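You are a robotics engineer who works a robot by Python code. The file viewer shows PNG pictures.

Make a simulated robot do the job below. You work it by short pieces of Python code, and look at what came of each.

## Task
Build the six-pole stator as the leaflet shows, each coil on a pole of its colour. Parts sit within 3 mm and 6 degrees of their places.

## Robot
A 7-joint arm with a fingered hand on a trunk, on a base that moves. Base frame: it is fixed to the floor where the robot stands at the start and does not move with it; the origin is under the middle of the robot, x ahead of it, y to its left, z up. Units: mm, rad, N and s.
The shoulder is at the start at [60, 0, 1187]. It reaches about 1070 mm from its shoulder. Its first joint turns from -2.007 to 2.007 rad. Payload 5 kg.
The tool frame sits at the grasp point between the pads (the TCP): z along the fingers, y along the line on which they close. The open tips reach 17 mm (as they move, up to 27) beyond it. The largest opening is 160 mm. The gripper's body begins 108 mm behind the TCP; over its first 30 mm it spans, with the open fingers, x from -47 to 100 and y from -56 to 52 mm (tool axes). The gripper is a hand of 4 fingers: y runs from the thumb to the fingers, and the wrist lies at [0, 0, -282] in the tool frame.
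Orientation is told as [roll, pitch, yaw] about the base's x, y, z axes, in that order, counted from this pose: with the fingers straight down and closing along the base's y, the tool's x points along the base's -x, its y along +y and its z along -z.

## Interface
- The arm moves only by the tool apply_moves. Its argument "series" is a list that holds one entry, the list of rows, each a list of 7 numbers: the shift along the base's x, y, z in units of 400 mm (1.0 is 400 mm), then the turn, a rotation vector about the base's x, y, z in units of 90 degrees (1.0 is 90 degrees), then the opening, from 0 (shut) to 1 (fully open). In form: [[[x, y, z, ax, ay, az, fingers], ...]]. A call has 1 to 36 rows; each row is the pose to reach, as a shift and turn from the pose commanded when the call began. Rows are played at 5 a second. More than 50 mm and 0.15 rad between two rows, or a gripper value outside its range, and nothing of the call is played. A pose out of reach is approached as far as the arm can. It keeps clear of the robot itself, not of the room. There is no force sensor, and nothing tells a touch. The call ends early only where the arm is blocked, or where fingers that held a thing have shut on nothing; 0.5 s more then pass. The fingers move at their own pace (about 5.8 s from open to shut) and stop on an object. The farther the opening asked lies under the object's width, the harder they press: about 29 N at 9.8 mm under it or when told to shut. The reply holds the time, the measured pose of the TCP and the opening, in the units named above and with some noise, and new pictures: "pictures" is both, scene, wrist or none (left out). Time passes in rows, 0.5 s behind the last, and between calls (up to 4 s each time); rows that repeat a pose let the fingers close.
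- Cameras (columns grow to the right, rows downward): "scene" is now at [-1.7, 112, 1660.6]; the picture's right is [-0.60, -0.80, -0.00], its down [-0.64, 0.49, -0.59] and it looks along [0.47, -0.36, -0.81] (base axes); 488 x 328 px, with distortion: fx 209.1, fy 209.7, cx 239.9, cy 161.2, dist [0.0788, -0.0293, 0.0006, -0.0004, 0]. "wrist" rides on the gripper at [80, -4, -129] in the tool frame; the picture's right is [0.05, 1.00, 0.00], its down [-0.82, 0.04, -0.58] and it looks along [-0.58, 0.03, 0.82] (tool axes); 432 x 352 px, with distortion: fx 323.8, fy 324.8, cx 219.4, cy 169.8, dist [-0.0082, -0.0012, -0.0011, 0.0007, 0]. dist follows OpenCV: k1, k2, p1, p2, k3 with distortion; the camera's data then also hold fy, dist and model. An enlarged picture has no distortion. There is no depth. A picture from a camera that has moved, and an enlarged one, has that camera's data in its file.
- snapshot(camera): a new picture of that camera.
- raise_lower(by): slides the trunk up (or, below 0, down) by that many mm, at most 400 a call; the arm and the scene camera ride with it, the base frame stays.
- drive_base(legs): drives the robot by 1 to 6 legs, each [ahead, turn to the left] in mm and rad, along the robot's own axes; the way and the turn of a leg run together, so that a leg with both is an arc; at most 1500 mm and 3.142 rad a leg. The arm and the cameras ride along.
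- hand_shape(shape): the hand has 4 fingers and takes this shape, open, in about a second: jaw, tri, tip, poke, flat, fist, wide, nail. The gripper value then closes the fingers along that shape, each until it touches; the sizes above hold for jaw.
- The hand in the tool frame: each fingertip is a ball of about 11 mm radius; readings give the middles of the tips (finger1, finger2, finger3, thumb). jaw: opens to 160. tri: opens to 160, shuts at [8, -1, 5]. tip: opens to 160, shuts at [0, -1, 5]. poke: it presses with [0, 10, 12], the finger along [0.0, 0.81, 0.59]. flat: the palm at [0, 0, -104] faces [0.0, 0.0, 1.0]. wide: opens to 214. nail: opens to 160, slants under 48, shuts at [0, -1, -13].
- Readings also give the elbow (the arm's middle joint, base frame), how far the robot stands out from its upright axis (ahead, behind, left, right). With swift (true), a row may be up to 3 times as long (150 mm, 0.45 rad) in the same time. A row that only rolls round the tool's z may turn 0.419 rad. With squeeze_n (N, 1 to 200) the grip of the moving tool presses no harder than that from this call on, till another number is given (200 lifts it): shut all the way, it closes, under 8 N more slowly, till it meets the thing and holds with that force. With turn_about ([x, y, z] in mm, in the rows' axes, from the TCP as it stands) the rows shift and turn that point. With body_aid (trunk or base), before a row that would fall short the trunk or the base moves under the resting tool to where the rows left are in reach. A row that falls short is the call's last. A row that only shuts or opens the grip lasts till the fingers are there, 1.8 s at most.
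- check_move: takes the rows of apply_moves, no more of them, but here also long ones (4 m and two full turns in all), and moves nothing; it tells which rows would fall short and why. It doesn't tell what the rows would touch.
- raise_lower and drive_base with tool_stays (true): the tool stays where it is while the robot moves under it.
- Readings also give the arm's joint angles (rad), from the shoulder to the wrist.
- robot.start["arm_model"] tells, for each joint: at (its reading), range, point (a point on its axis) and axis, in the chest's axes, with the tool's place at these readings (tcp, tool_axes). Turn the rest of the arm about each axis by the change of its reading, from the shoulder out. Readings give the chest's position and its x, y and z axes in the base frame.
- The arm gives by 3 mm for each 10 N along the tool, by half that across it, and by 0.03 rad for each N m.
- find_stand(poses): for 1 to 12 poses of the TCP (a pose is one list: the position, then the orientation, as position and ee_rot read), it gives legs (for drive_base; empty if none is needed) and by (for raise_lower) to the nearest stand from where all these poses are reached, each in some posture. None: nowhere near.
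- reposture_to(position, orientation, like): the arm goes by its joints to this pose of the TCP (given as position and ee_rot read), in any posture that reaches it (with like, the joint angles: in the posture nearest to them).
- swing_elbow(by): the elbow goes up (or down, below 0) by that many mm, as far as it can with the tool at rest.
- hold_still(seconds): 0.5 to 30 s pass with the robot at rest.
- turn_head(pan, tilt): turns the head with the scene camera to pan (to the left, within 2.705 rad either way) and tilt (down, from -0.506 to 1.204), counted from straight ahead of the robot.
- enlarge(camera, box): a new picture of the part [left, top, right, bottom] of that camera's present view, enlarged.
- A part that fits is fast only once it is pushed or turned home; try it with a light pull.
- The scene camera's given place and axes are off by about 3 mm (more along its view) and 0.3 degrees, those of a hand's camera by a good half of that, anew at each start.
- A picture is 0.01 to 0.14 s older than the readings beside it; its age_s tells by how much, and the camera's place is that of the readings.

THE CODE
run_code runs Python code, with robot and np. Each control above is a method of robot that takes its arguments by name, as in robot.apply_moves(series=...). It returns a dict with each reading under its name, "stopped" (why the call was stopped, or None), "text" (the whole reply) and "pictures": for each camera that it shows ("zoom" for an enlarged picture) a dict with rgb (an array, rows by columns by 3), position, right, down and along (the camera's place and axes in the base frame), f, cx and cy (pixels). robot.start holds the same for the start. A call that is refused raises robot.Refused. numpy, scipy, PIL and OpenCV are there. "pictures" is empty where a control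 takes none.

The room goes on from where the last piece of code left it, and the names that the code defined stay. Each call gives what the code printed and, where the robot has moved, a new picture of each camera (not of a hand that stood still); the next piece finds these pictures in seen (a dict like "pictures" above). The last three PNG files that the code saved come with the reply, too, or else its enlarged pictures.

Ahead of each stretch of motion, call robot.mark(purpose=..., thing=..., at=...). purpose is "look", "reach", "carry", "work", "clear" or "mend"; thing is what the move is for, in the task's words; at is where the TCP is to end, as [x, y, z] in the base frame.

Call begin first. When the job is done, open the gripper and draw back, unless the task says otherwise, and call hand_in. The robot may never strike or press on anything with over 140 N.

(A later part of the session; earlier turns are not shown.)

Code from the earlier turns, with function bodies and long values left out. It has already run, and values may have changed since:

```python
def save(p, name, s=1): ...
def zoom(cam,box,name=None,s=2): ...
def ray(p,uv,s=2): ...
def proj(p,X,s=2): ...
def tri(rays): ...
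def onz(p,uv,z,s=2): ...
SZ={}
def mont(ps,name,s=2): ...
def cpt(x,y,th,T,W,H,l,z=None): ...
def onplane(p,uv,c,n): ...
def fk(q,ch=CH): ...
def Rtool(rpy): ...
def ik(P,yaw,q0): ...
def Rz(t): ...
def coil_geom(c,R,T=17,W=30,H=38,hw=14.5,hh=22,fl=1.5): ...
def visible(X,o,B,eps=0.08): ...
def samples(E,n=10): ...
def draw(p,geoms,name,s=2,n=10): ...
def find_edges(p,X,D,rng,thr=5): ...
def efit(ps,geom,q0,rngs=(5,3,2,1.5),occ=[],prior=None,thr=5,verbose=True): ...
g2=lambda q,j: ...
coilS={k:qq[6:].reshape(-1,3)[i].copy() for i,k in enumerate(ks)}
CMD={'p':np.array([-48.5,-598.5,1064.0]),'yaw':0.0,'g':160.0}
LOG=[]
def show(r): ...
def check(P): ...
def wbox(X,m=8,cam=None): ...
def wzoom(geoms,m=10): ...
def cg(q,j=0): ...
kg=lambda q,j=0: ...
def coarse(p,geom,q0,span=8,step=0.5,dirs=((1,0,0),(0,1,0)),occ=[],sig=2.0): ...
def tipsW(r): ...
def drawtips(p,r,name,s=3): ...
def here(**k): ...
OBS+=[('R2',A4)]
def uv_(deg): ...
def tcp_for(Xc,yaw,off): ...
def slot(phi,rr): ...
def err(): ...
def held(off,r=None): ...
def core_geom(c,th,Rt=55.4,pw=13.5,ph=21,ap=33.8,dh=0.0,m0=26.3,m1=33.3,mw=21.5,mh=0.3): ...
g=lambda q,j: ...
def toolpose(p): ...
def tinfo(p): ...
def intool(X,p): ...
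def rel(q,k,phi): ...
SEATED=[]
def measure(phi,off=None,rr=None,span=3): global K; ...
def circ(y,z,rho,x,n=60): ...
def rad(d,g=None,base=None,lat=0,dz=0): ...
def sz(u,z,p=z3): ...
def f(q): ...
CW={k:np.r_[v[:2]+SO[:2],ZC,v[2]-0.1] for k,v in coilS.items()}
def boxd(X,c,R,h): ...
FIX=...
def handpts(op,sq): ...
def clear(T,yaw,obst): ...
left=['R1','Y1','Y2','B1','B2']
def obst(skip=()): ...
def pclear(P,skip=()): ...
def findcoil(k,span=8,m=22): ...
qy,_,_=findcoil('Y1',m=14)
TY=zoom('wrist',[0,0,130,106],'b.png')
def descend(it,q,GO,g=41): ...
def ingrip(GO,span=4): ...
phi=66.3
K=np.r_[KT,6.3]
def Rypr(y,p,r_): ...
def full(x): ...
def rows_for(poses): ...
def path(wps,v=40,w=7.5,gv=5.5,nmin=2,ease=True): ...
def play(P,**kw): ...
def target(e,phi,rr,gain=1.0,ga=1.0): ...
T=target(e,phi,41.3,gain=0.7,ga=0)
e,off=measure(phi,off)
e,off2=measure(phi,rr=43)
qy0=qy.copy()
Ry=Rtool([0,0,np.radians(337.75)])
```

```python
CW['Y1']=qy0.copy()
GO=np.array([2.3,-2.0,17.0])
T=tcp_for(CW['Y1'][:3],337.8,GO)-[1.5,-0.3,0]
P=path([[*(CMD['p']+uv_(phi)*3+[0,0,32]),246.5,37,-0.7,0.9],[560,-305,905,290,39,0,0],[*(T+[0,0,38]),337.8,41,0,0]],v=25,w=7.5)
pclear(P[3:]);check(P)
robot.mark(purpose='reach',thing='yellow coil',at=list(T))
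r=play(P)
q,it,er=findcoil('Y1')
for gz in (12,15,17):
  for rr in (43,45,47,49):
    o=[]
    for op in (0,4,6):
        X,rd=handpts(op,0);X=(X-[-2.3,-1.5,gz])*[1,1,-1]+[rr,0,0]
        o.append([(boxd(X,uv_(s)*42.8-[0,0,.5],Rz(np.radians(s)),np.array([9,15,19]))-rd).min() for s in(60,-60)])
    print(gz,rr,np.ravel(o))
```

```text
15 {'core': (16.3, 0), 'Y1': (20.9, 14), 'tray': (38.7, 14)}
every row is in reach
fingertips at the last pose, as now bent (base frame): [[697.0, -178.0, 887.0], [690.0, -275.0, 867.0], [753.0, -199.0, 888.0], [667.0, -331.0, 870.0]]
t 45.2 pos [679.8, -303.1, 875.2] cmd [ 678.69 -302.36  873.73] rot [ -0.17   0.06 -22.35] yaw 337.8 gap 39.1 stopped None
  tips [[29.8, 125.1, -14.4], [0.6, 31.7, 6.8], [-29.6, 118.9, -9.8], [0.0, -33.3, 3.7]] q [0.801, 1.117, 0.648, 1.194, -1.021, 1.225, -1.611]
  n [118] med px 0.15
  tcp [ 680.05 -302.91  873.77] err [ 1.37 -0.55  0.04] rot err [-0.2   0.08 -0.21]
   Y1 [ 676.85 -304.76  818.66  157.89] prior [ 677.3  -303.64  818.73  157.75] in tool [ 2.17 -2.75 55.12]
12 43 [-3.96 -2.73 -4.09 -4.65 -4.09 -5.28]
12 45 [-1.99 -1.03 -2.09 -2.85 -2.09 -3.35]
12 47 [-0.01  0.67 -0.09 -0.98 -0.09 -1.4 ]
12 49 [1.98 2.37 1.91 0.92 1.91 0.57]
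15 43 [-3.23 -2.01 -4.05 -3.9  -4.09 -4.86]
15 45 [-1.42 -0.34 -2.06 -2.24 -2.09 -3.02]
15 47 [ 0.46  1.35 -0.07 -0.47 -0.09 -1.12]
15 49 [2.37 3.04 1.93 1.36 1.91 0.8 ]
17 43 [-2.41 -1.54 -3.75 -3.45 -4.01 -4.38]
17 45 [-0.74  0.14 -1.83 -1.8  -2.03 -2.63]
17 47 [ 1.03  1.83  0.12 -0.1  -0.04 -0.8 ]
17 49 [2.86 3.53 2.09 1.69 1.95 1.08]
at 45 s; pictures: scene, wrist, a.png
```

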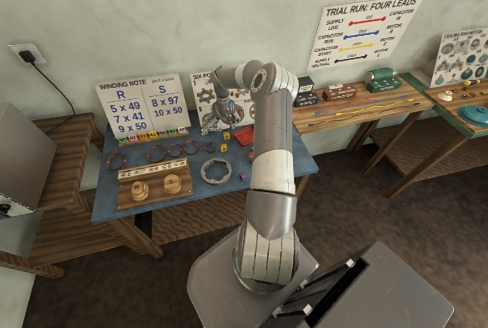

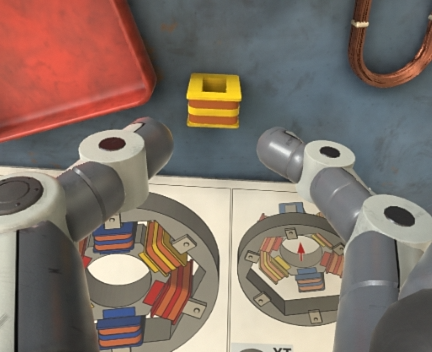

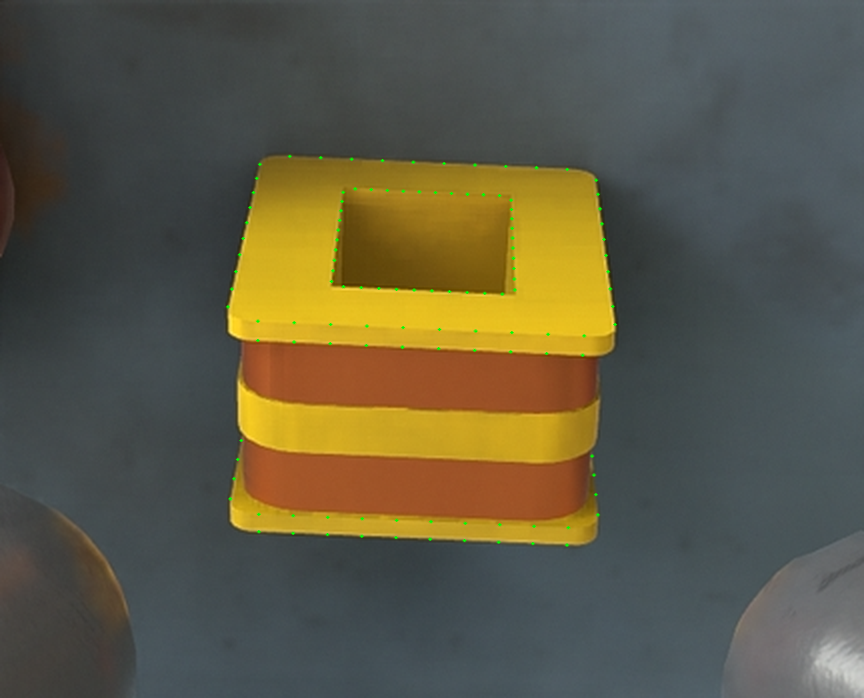

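```python
r=descend(it,q,GO,g=38);off=ingrip(GO)
```

```text
t 46.6 pos [679.3, -304.5, 843.5] cmd [ 678.52 -303.1   835.61] rot [ -0.97  -0.06 -22.69] yaw 337.89 gap 38.1 stopped None
  tips [[29.8, 125.1, -14.4], [0.3, 30.2, 6.8], [-29.6, 118.9, -9.8], [-0.1, -32.7, 3.6]] q [0.784, 1.166, 0.621, 1.18, -1.03, 1.176, -1.58]
  n [116] med px 0.11
  tcp [ 677.46 -305.15  843.02] err [-1.06 -2.05  7.41] rot err [-0.96 -0.11 -0.37]
  coil [ 675.21 -305.28  819.68  337.84    0.1    -0.19] in tool [ 2.07 -0.6  23.35]
at 47 s; pictures: scene, wrist, a.png
```

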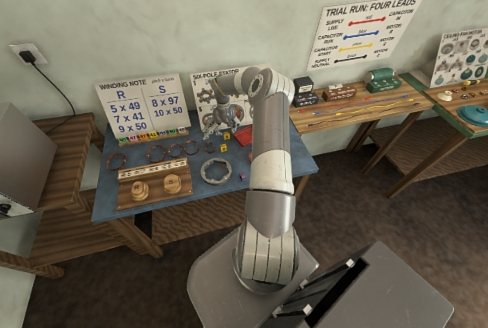

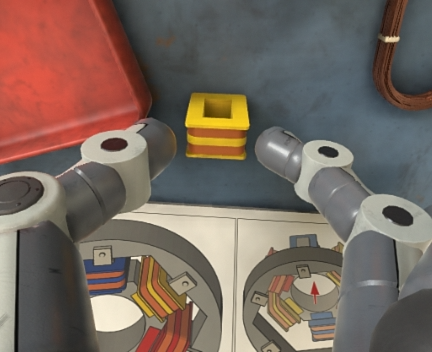

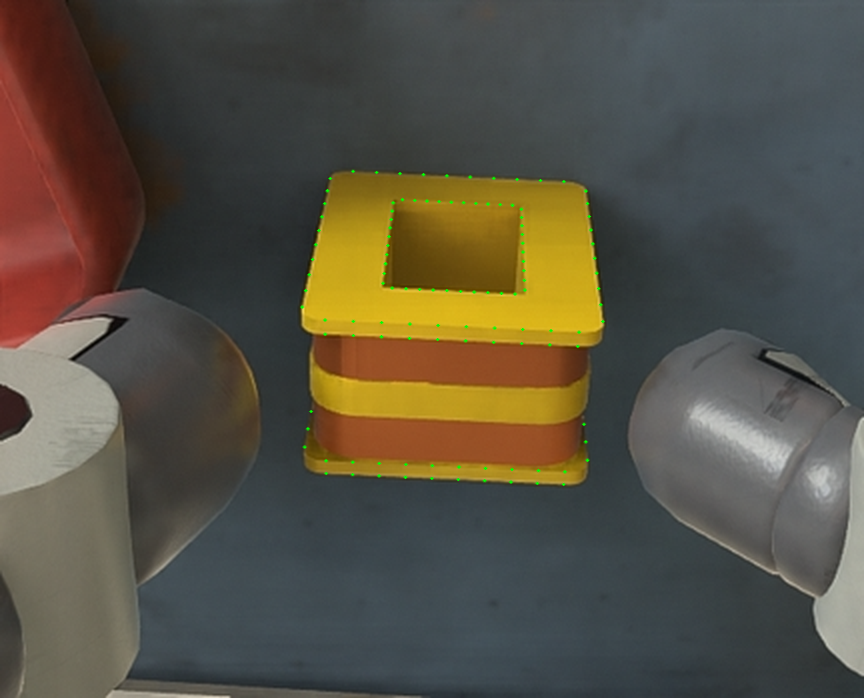

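```python
print(r['text']);print(LOG[-2][1]['text'])
_=zoom('scene',[180,60,300,160],'a.png');_=zoom('scene',[205,110,265,155],'b.png');_=zoom('wrist',[60,60,200,174],'c.png')
print(fk(np.array(r['joint angles']),np.array(r['chest position'])))
```

```text
clock: 46.6
position: [679.3, -304.5, 843.5]
ee_rot: [-0.017, -0.001, -0.396]
finger_gap: 38.1
shape: tip
fingertips: [[29.8, 125.1, -14.4], [0.3, 30.2, 6.8], [-29.6, 118.9, -9.8], [-0.1, -32.7, 3.6]]
joint angles: [0.784, 1.166, 0.621, 1.18, -1.03, 1.176, -1.58]
elbow: [337.4, -244.9, 1310.1]
joints allow a turn about the tool's z of: [5.76, -1.396]
trunk travel left (down, up): [-796.0, 194.0]
robot x, y, heading: [1.3, 1.4, 0.003]
stands out: [767.0, 302.0, 345.0, 387.0]
chest position: [-0.5, 0.1, 1188.1]
chest axes: [[1.0, -0.0002, 0.0009], [0.0002, 1.0, -0.0003], [-0.0009, 0.0003, 1.0]]
head pan, tilt: [-0.649, 0.939]
clock: 45.2
position: [679.8, -303.1, 875.2]
ee_rot: [-0.003, 0.001, -0.39]
finger_gap: 39.1
shape: tip
fingertips: [[29.8, 125.1, -14.4], [0.6, 31.7, 6.8], [-29.6, 118.9, -9.8], [0.0, -33.3, 3.7]]
joint angles: [0.801, 1.117, 0.648, 1.194, -1.021, 1.225, -1.611]
elbow: [329.4, -243.9, 1328.6]
joints allow a turn about the tool's z of: [5.76, -1.396]
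trunk travel left (down, up): [-796.0, 194.0]
robot x, y, heading: [1.3, 1.4, 0.003]
stands out: [768.0, 302.0, 345.0, 386.0]
chest position: [-0.1, 0.6, 1188.0]
chest axes: [[1.0, 0.0, -0.0001], [0.0, 1.0, 0.0002], [0.0001, -0.0002, 1.0]]
head pan, tilt: [-0.649, 0.939]
(array([ 678.77, -304.12,  842.36]), array([[-0.92,  0.38, -0.  ],
       [ 0.38,  0.92, -0.02],
       [-0.  , -0.02, -1.  ]]), [array([  59.5,    0.3, 1088.2]), array([  59.51,    0.3 , 1188.2 ]), array([ 135.05,  -75.05, 1233.89]), array([ 336.46, -243.44, 1311.07]), array([ 456.01, -279.43, 1268.68]), array([ 680.01, -299.67, 1124.02]), array([ 679.67, -300.78, 1054.03])])
at 47 s; pictures: a.png, b.png, c.png
```

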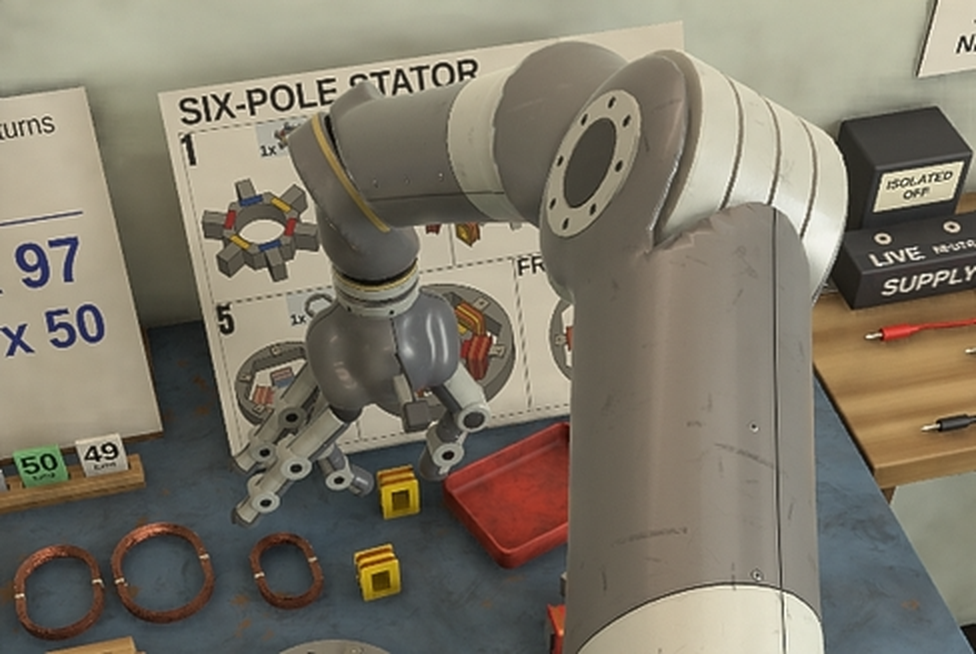

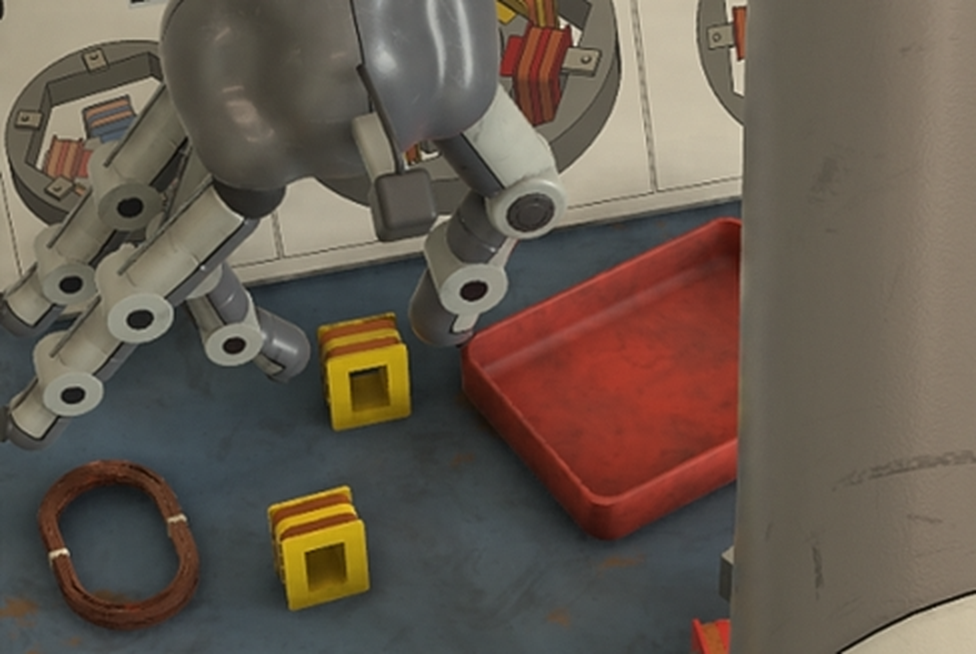

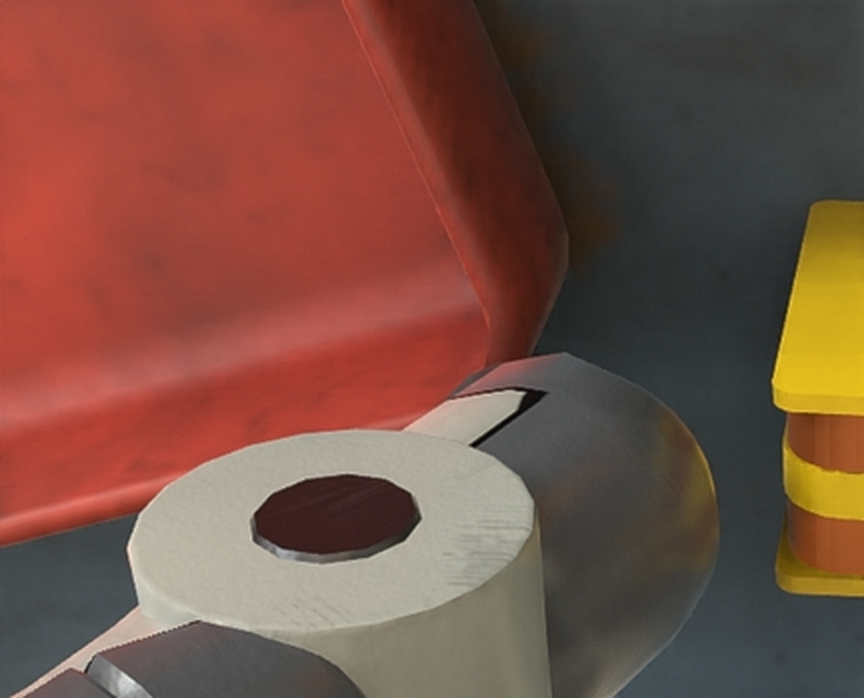

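```python
Sb=zoom('scene',[205,110,265,155]);Wc=zoom('wrist',[60,60,200,174])
cy=np.array([675.21,-305.28,819.68])
qs=efit([Sb],lambda q,j:cg([q[0],q[1],819.4,q[2]]),[670.2,-306.7,158],rngs=(4,3,2));print(qs);cs_=np.r_[qs[:2],819.4]
draw(Sb,[cg([*cs_,qs[2]])],'a.png')
def ln(p,us,c,h): return np.array([((onz(p,u,c[2]+h)-c)@Ry)[:2] for u in us])
def dist(L,P): d=L[1]-L[0];d/=np.linalg.norm(d);return [(d[0]*(p-L[0])[1]-d[1]*(p-L[0])[0]).round(2) for p in P]
def inter(A,B):
    t=np.linalg.solve(np.c_[A[1]-A[0],B[0]-B[1]],B[0]-A[0]);return A[0]+t[0]*(A[1]-A[0])
for h in (0,2,4,6,8):
    a=ln(Sb,[(470,371),(585,500)],cs_,h);b=ln(Wc,[(343,0),(478,300)],cy,h)
    a2=ln(Sb,[(490,326),(700,226)],cs_,h);b2=ln(Wc,[(0,546),(135,519)],cy,h)
    print(h,dist(a,b),dist(a2,b2),'sharp corner',inter(a,a2),inter(b,b2))
print('foot',ln(Wc,[(475,0),(560,205)],cy,-18.9),ln(Sb,[(468,405),(585,533)],cs_,-18.9))
```

```text
n [141] med px 0.26
[ 670.7  -307.49  155.4 ]
0 [np.float64(-4.11), np.float64(-4.58)] [np.float64(1.6), np.float64(0.92)] sharp corner [ -4.14 -32.97] [ -6.66 -37.21]
2 [np.float64(-4.28), np.float64(-4.74)] [np.float64(0.83), np.float64(0.16)] sharp corner [ -2.28 -32.57] [ -5.54 -36.72]
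4 [np.float64(-4.44), np.float64(-4.89)] [np.float64(0.06), np.float64(-0.61)] sharp corner [ -0.41 -32.18] [ -4.42 -36.23]
6 [np.float64(-4.61), np.float64(-5.05)] [np.float64(-0.72), np.float64(-1.37)] sharp corner [  1.46 -31.78] [ -3.3  -35.74]
8 [np.float64(-4.77), np.float64(-5.21)] [np.float64(-1.49), np.float64(-2.13)] sharp corner [  3.33 -31.39] [ -2.17 -35.25]
foot [[ 25.26 -43.95]
 [  7.05 -38.03]] [[  9.9  -36.83]
 [ 82.5  -62.98]]
at 47 s; pictures: a.png
```

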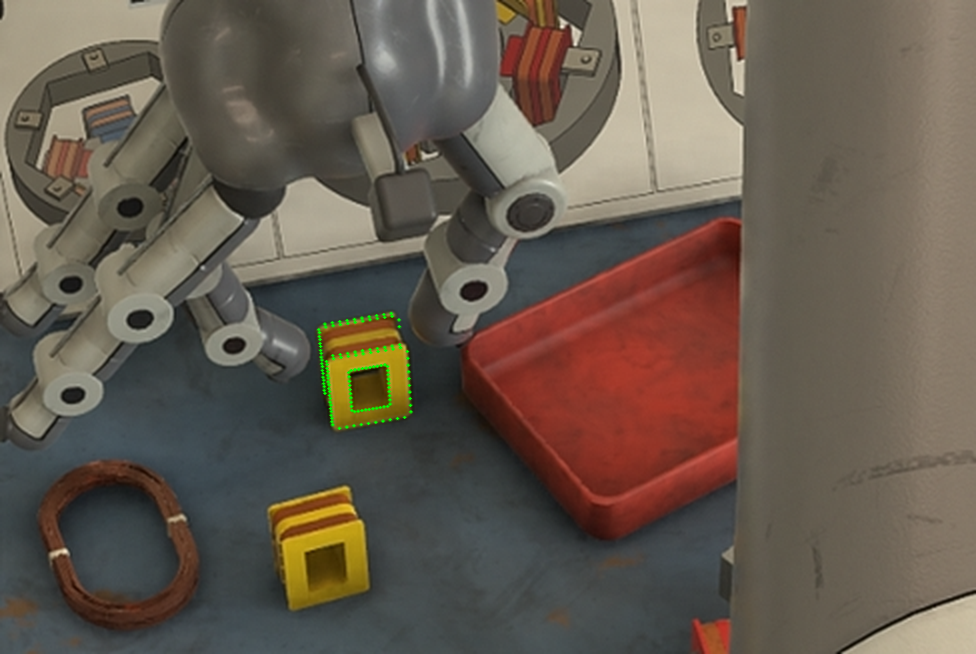

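```python
B0=CMD['p'].copy()   # aim with the coil at (2.3,-2,17) in the tool frame
def tl(x,y,up,g): return [*(B0+Ry@np.array([x,y,-up])),CMD['yaw'],g]
robot.mark(purpose='mend',thing='yellow coil (room for the thumb beside the tray)',at=tl(33,0,-8,38)[:3])
r=play([tl(0,0,6,38),tl(2,0,11,38),tl(16,0.5,11,38),tl(30,1,8,38),tl(33,1,0,38),tl(33,0.5,-8,41),tl(33,0,-8,46),tl(33,0,-8,62)])
w=robot.snapshot(camera='wrist')['pictures']['wrist']
Sb2=zoom('scene',[205,110,265,155],'b.png')
off=ingrip(np.array([-30.7,-2,9]))
```

```text
t 48.9 pos [648.1, -289.3, 828.4] cmd [ 647.98 -290.6   827.61] rot [ -0.23   0.   -22.35] yaw 337.89 gap 64.0 stopped None
  tips [[29.8, 125.1, -14.4], [0.1, 41.0, 7.2], [-29.6, 118.9, -9.8], [0.4, -47.5, 3.3]] q [0.833, 1.119, 0.62, 1.342, -1.012, 1.066, -1.499]
  n [114] med px 0.12
  tcp [ 648.67 -290.41  827.74] err [0.69 0.19 0.13] rot err [-0.12  0.04 -0.17]
  coil [ 676.75 -304.13  818.79  337.95    0.17    0.01] in tool [-31.19  -2.03   8.94]
at 49 s; pictures: scene, wrist, b.png, a.png
```

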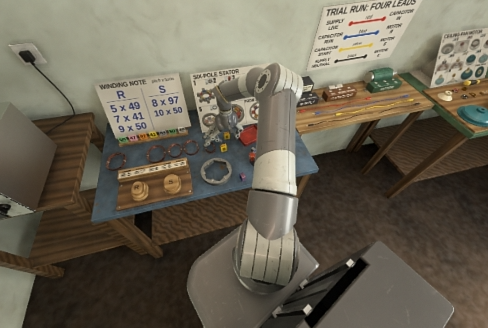

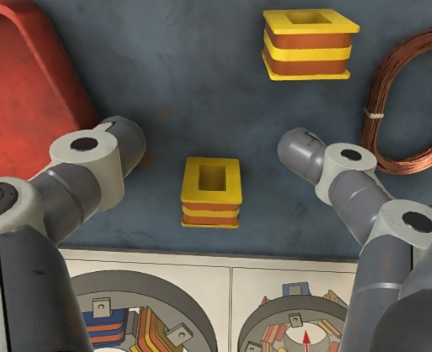

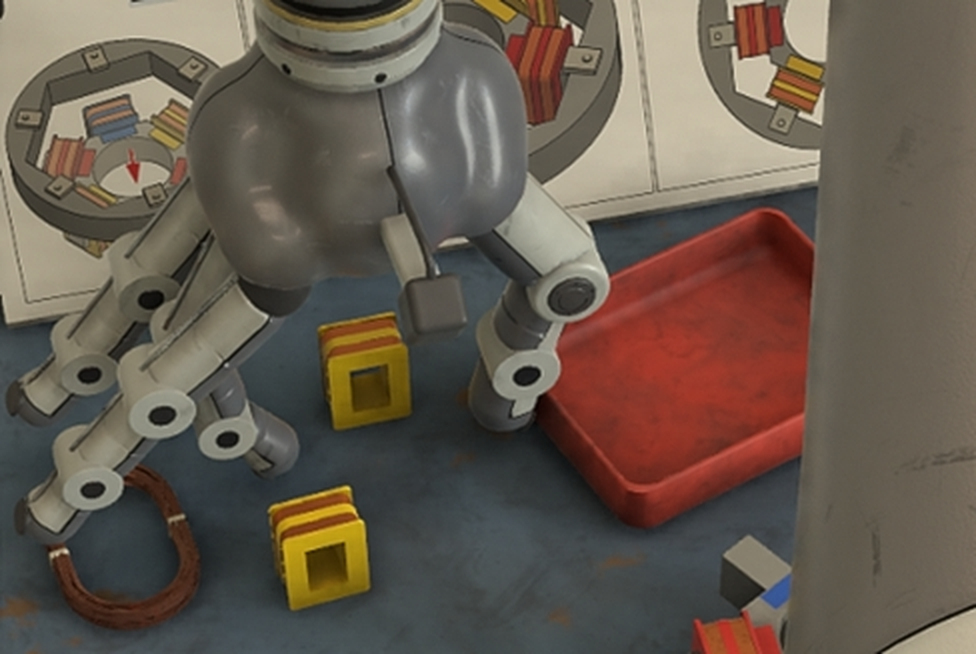

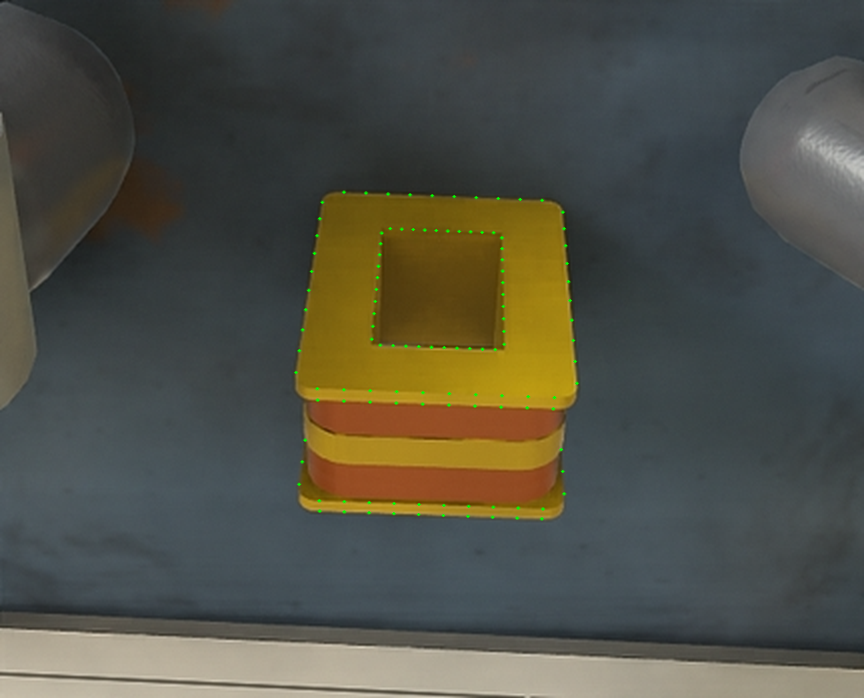

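```python
FIX['tray']=(FIX['tray'][0]+[-1,-17,3],FIX['tray'][1],np.array([52,70,13]))
it=off.copy()
qy2,_,_=findcoil('Y2',m=12);CW['Y2']=qy2
GO=np.array([2.3,-1.5,13.0])
T=CMD['p']+Rtool([0,0,np.radians(CMD['yaw'])])@(it-GO)
robot.mark(purpose='reach',thing='yellow coil',at=list(T))
r=play(path([[*(CMD['p']*0.85+T*0.15),CMD['yaw'],50],[*T,CMD['yaw'],41]],v=10,ease=False))
off=ingrip(GO)
```

```text
n [140] med px 0.16
  tcp [ 648.67 -290.41  827.74] err [0.69 0.19 0.13] rot err [-0.12  0.04 -0.17]
   Y2 [ 616.04 -241.75  818.75  162.  ] prior [ 615.84 -240.91  818.3   161.88] in tool [48.64 32.67  8.95]
t 51.0 pos [677.5, -303.0, 832.1] cmd [ 678.8  -303.7   831.67] rot [ -0.23   0.11 -22.35] yaw 337.89 gap 40.6 stopped None
  tips [[30.1, 123.5, -14.5], [0.8, 29.4, 6.0], [-29.3, 125.2, -14.9], [0.6, -33.2, 4.4]] q [0.784, 1.178, 0.611, 1.176, -1.007, 1.159, -1.592]
  n [115] med px 0.1
  tcp [ 678.04 -304.64  832.29] err [-0.76 -0.94  0.62] rot err [-0.13  0.07 -0.27]
  coil [ 675.99 -305.07  819.2   337.87    0.04   -0.06] in tool [ 1.72 -1.15 13.1 ]
at 51 s; pictures: scene, wrist, a.png
```

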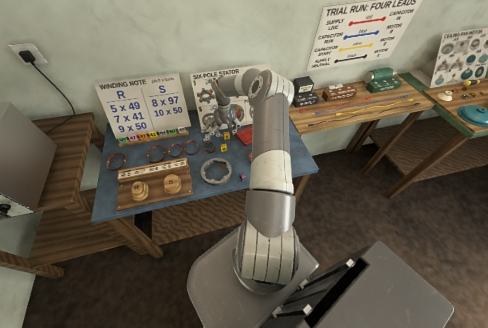

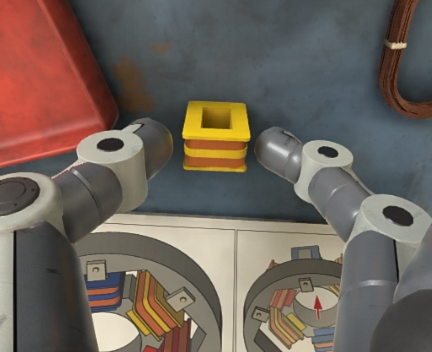

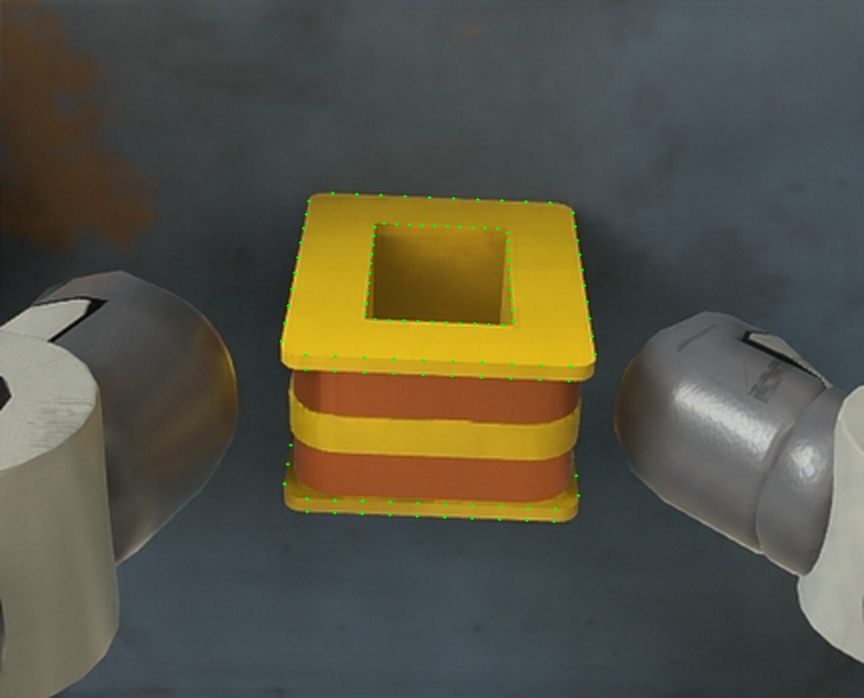

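```python
def ingrip(GO,span=4):
    global ANG
    w=robot.snapshot(camera='wrist')['pictures']['wrist'];t,Rr=toolpose(w);q0=np.r_[t+Rr@GO,CMD['yaw'],0,0]
    a=wzoom([cg(q0)],30);q=efit([a],cg,coarse(a,cg,q0,span=span),rngs=(6,4,3,2),thr=3);draw(a,[cg(q)],'a.png');tinfo(a)
    ANG=q[3:]-[CMD['yaw'],CMD['pitch'],CMD['roll']]
    print('  coil',q,'in tool',intool(q,a),'ang',ANG);return intool(q,a)
KT=np.array([449.85,-347.1,851.1]);BT=np.array([-0.98,-1.8,0])
def Kfor(yaw): return np.r_[KT+Rtool([0,0,np.radians(yaw)])@BT,K[3]]
r=play([here(g=18)],squeeze_n=12);off=ingrip(GO)
left.remove('Y1');phi=306.3;K=Kfor(306.3)
T=tcp_for(slot(phi,72.5),306.3,off)
P=path([here(z=875,x=CMD['p'][0]-14,y=CMD['p'][1]-6,yaw=335),[590,-375,888,320,18,*(-ANG[1:]/2)],[*(T+uv_(phi)*8+[8,0,10]),308,18,*-ANG[1:]],[*T,306.3-ANG[0],18,*-ANG[1:]]],v=28,w=6.5)
pclear(P[2:]);check(P)
```

```text
t 52.1 pos [677.9, -303.4, 831.8] cmd [ 678.8  -303.7   831.67] rot [ -0.23   0.   -22.35] yaw 337.89 gap 27.1 stopped None
  tips [[30.4, 113.1, -6.2], [0.0, 22.3, 6.8], [-30.7, 112.5, -4.5], [0.0, -25.3, 4.4]] q [0.784, 1.178, 0.611, 1.175, -1.007, 1.157, -1.592]
  n [113] med px 0.11
  tcp [ 678.54 -305.04  831.97] err [-0.26 -1.34  0.3 ] rot err [-0.16  0.01 -0.26]
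  coil [ 675.87 -305.88  820.02  337.48   -1.09   -0.07] in tool [ 2.15 -1.76 11.96] ang [-0.41 -1.09 -0.07]
10 {'tray': (12.6, 9), 'Y2': (39.8, 3), 'core': (-0.4, 9)}
every row is in reach
fingertips at the last pose, as now bent (base frame): [[567.0, -316.0, 860.0], [512.0, -395.0, 847.0], [603.0, -364.0, 858.0], [474.0, -423.0, 849.0]]
at 52 s; pictures: scene, wrist, a.png
```

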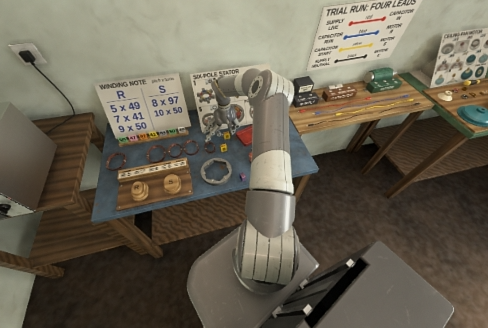

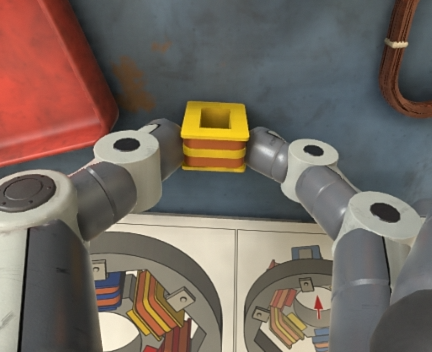

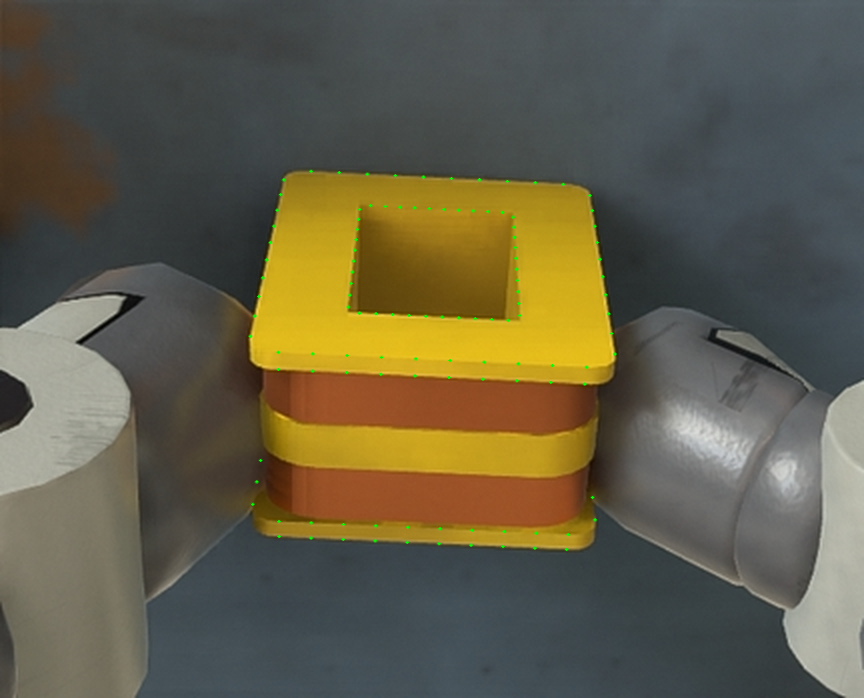

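```python
robot.mark(purpose='carry',thing='yellow coil',at=list(tcp_for(slot(phi,49.5),306.3,off)))
r=play(P)
e,off=measure(phi,off)
```

```text
t 54.9 pos [494.9, -407.0, 852.3] cmd [ 494.59 -408.08  852.56] rot [  0.34   1.03 -53.11] yaw 306.71 gap 27.1 stopped None
  tips [[29.9, 103.2, 2.2], [0.0, 22.3, 6.8], [-29.8, 95.9, 4.0], [0.0, -25.3, 4.4]] q [1.157, 0.946, 0.569, 1.593, -0.887, 0.948, -1.213]
  n [93] med px 0.1
  n [228] med px 0.17
  tcp [ 493.55 -408.04  852.92] err [-1.04  0.04  0.36] rot err [0.36 1.08 0.05]
  coil [ 490.88 -407.19  840.9   306.67   -0.04    0.33] in tool [ 2.05 -1.71 12.05] 
  core [ 449.99 -350.26  851.91    6.1 ] 
  REL r,lat,z,yaw,pitch,roll [70.09 -0.51 -0.54  0.57 -0.04  0.33]
at 55 s; pictures: scene, wrist, a.png, b.png
```

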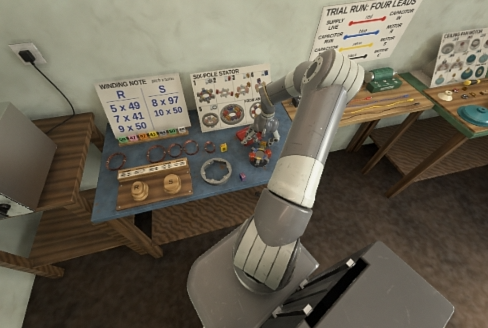

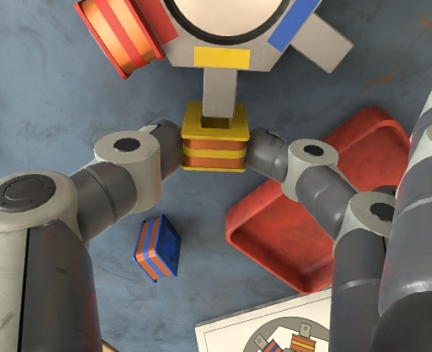

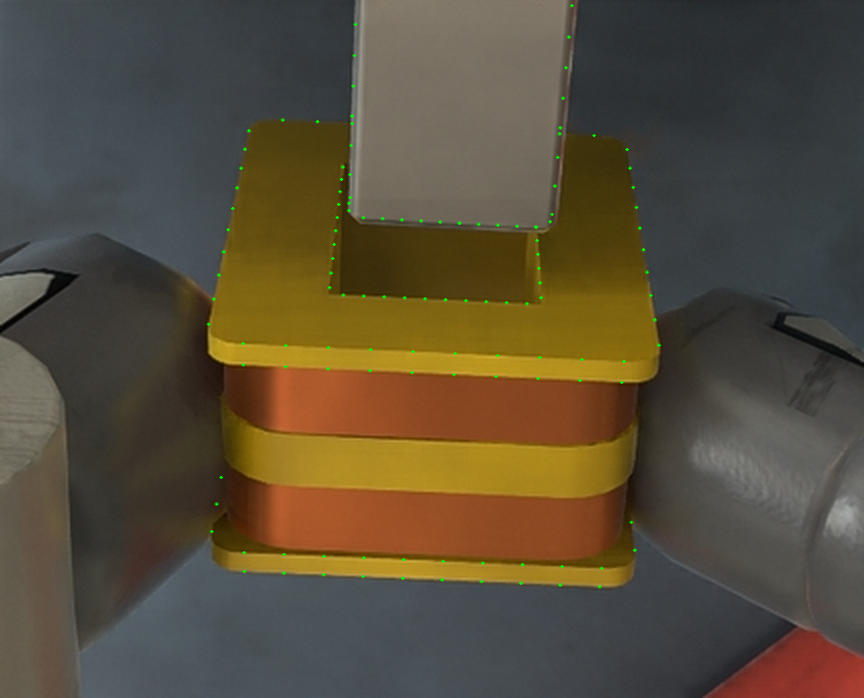

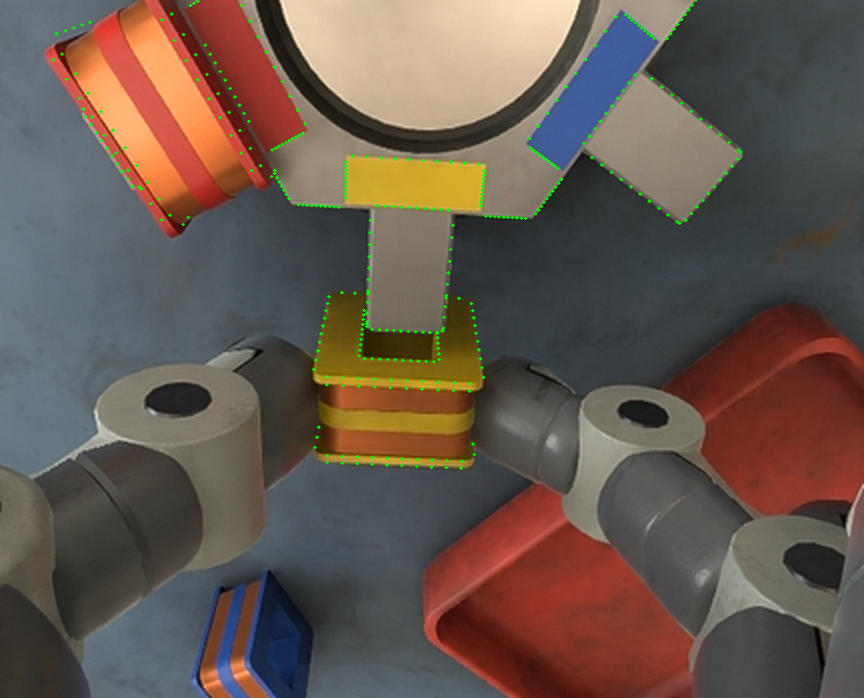

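```python
def measure(phi,off=None,rr=None,span=3):
    global K
    w=robot.snapshot(camera='wrist')['pictures']['wrist'];t,Rr=toolpose(w)
    q0=np.r_[t+Rr@off,CMD['yaw'],0,0] if rr is None else np.r_[slot(phi,rr),CMD['yaw'],0,0]
    a=wzoom([cg(q0)],18);b=wzoom([kg(K)],8)
    seat=lambda k:[cg(np.r_[k[:3]+uv_(f)*42.8-[0,0,11],f]) for f in [k[3]+60*round((f-k[3])/60) for f in SEATED if abs(f-phi)>20]]
    q=efit([a],cg,coarse(a,cg,q0,span=span,occ=kg(K)[1]),rngs=(6,4,3),thr=3,occ=kg(K)[1],verbose=False)
    occ=cg(q)[1]+sum([o[1] for o in seat(K)],[])
    k=efit([b],kg,coarse(b,kg,K,span=4,occ=occ),rngs=(5,3),occ=occ,verbose=False)
    occ=cg(q)[1]+sum([o[1] for o in seat(k)],[])
    k=efit([b],kg,k,rngs=(2,1.5),occ=occ)
    q=efit([a],cg,q,rngs=(3,2,2),thr=3,occ=kg(k)[1])
    draw(a,[cg(q),kg(k)],'a.png');draw(b,[kg(k),cg(q)]+seat(k),'b.png');tinfo(a)
    e=rel(q,k,phi);print('  coil',q,'in tool',intool(q,a),'\n  core',k,'\n  REL r,lat,z,yaw,pitch,roll',e)
    K=k;OBS.append(('core',b));return e,intool(q,a)
qb1,_,_=findcoil('B1',m=12)
e,off=measure(phi,off);phi=300+K[3]
r=play([target(e,phi,68,gain=0.7),target(e,phi,65.8,gain=0.7)])
e,off=measure(phi,off)
```

```text
n [140] med px 0.12
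  tcp [ 493.55 -408.04  852.92] err [-1.04  0.04  0.36] rot err [0.36 1.08 0.05]
   B1 [ 525.18 -514.1   819.79   63.57] prior [ 527.62 -511.74  818.3    63.53] in tool [-104.51  -38.33   30.92]
  n [225] med px 0.17
  n [92] med px 0.09
  tcp [ 493.55 -408.04  852.92] err [-1.04  0.04  0.36] rot err [0.36 1.08 0.05]
  coil [ 490.89 -407.19  840.88  306.69   -0.01    0.35] in tool [ 2.04 -1.7  12.07] 
  core [ 449.95 -350.25  852.14    6.13] 
  REL r,lat,z,yaw,pitch,roll [70.13 -0.51 -0.78  0.56 -0.01  0.35]
t 55.6 pos [491.9, -404.4, 853.0] cmd [ 492.38 -404.36  853.09] rot [ -0.23   0.86 -53.8 ] yaw 306.15 gap 27.1 stopped None
  tips [[29.9, 103.2, 2.2], [0.0, 22.3, 6.8], [-29.8, 95.9, 4.0], [0.0, -25.3, 4.4]] q [1.15, 0.937, 0.562, 1.607, -0.89, 0.939, -1.189]
  n [254] med px 0.18
  n [91] med px 0.1
  tcp [ 491.3  -405.49  852.63] err [-1.08 -1.13 -0.46] rot err [-0.18  0.9   0.04]
  coil [ 488.6  -404.74  840.54  306.06   -0.21   -0.27] in tool [ 2.01 -1.7  12.13] 
  core [ 449.15 -350.32  851.4     6.07] 
  REL r,lat,z,yaw,pitch,roll [67.21 -0.15 -0.38 -0.01 -0.21 -0.27]
at 56 s; pictures: scene, wrist, a.png, b.png
```

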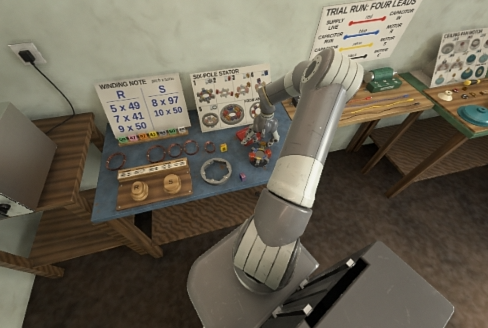

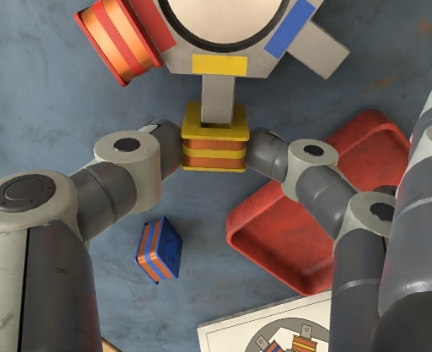

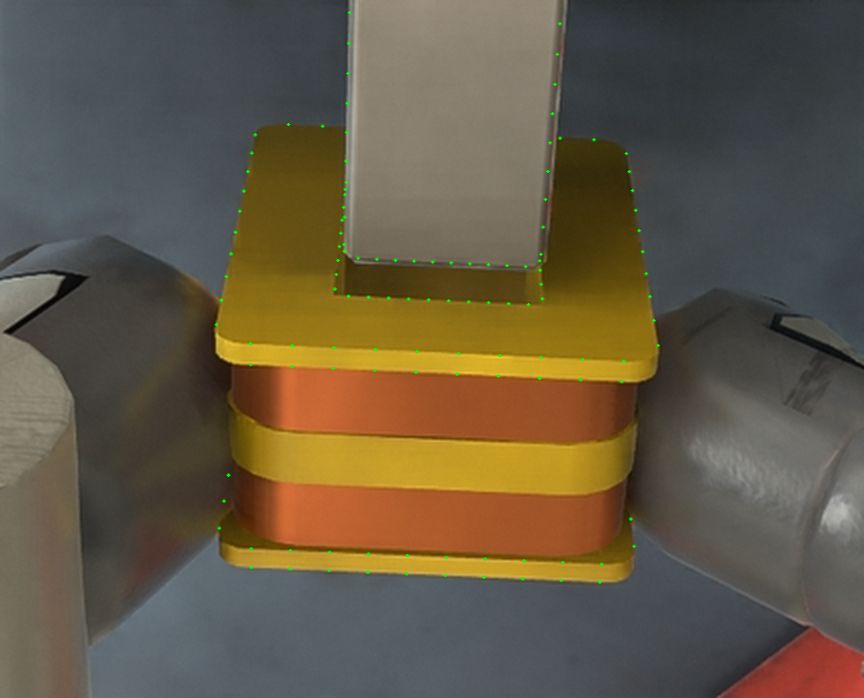

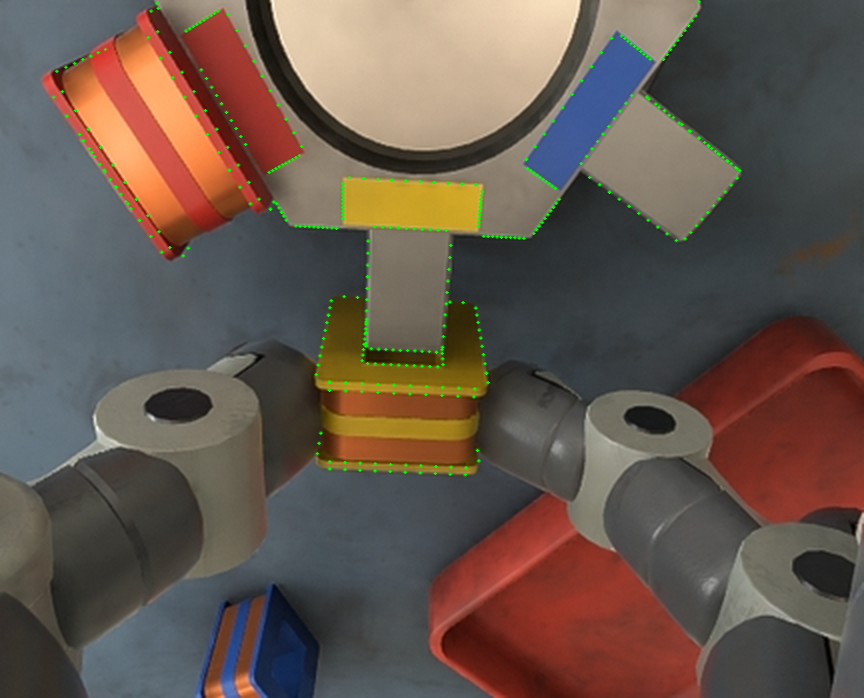

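```python
r=play([target(e,phi,x,gain=0.9,ga=0.4) for x in (65.5,63.8,61.5,59)])
e,off=measure(phi,off)
```

```text
t 56.7 pos [486.8, -399.2, 852.2] cmd [ 487.64 -397.67  853.44] rot [ -0.23   0.86 -53.8 ] yaw 306.15 gap 27.2 stopped None
  tips [[29.9, 103.2, 2.2], [0.0, 22.3, 6.8], [-29.8, 95.9, 4.0], [0.0, -25.3, 4.4]] q [1.154, 0.923, 0.562, 1.637, -0.887, 0.923, -1.175]
  n [255] med px 0.12
  n [91] med px 0.1
  tcp [ 486.19 -399.37  853.64] err [-1.44 -1.69  0.2 ] rot err [-0.14  0.83  0.05]
  coil [ 483.65 -398.61  841.52  306.04   -0.67   -0.07] in tool [ 1.94 -1.58 12.15] 
  core [ 448.5  -350.09  852.08    6.22] 
  REL r,lat,z,yaw,pitch,roll [59.91 -0.32 -0.09 -0.18 -0.67 -0.07]
at 57 s; pictures: scene, wrist, a.png, b.png
```

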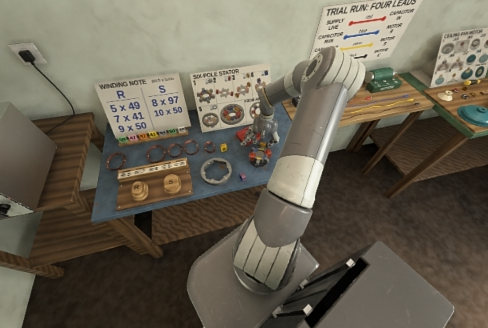

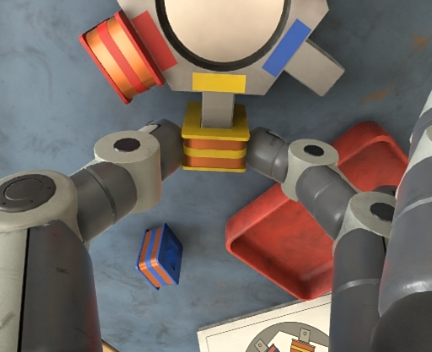

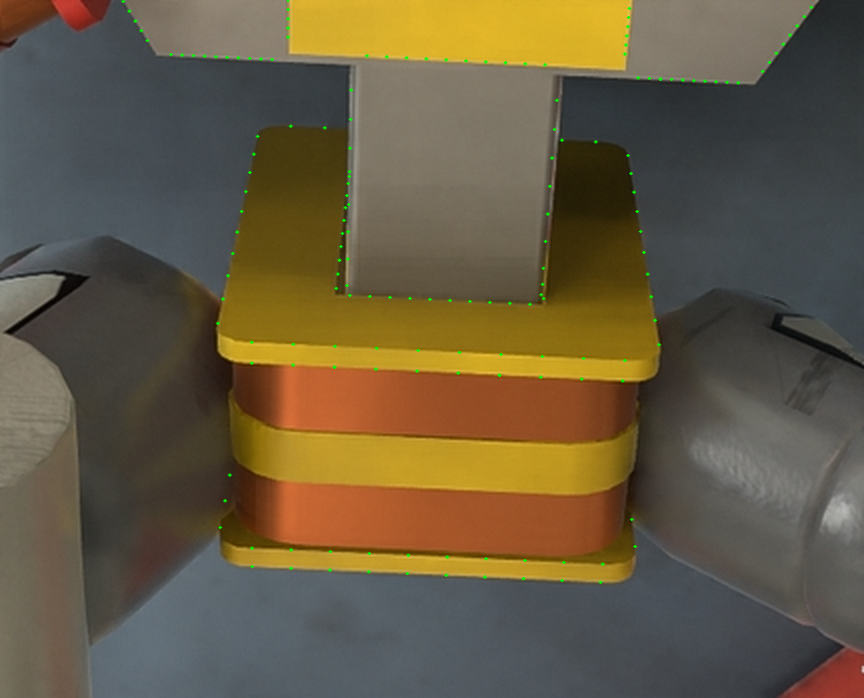

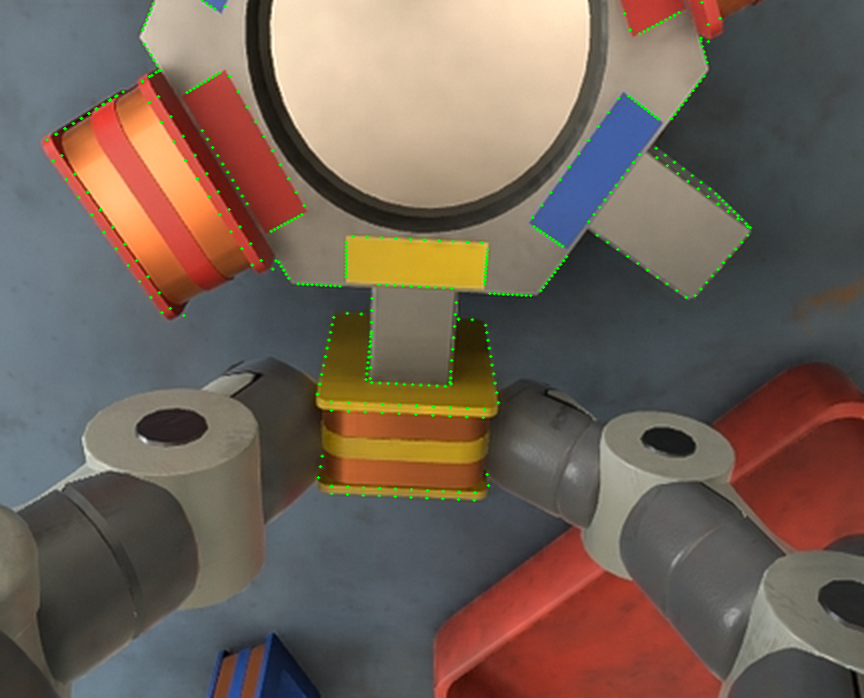

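```python
def on_and_behind(e):
    T=target(e,phi,50.2,gain=0.6,ga=0)
    robot.mark(purpose='carry',thing=THING,at=T[:3])
    play(path([T],v=3.5,ease=False))
    rb=50.2+abs(off[0]);dz=-(off[2]-6.5)
    robot.mark(purpose='work',thing=THING,at=rad(60.5-rb,dz=dz)[:3])
    play([rad(0,36),rad(7,36),rad(67-rb,33,dz=dz*.5),rad(72.5-rb,27,dz=dz),rad(74-rb,21,dz=dz),rad(74-rb,15,dz=dz)])
THING='yellow coil'
on_and_behind(e)
e,off2=measure(phi,rr=50.2)
```

```text
t 57.6 pos [482.4, -389.1, 853.7] cmd [ 482.07 -389.72  853.49] rot [ -0.23   0.74 -53.8 ] yaw 306.15 gap 27.2 stopped None
  tips [[29.9, 103.2, 2.2], [0.0, 22.3, 6.8], [-29.8, 95.9, 4.0], [0.0, -25.3, 4.4]] q [1.157, 0.904, 0.562, 1.677, -0.885, 0.899, -1.15]
t 60.4 pos [494.6, -407.5, 846.9] cmd [ 494.95 -407.37  847.84] rot [ -0.23   0.92 -53.8 ] yaw 306.15 gap 15.7 stopped None
  tips [[30.4, 122.8, -12.0], [0.2, 17.0, 6.2], [-29.2, 125.1, -15.2], [0.4, -20.0, 4.4]] q [1.141, 0.953, 0.553, 1.587, -0.885, 0.944, -1.201]
  n [192] med px 0.16
  n [78] med px 0.11
  tcp [ 493.38 -407.51  847.09] err [-1.57 -0.13 -0.75] rot err [-0.25  1.08 -0.03]
  coil [ 477.75 -388.36  839.8   306.13    0.06   -0.06] in tool [24.53 -1.31  7.76] 
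  core [ 448.73 -349.11  850.7     6.08] 
  REL r,lat,z,yaw,pitch,roll [48.82  0.33 -0.43  0.05  0.06 -0.06]
at 60 s; pictures: scene, wrist, a.png, b.png
```

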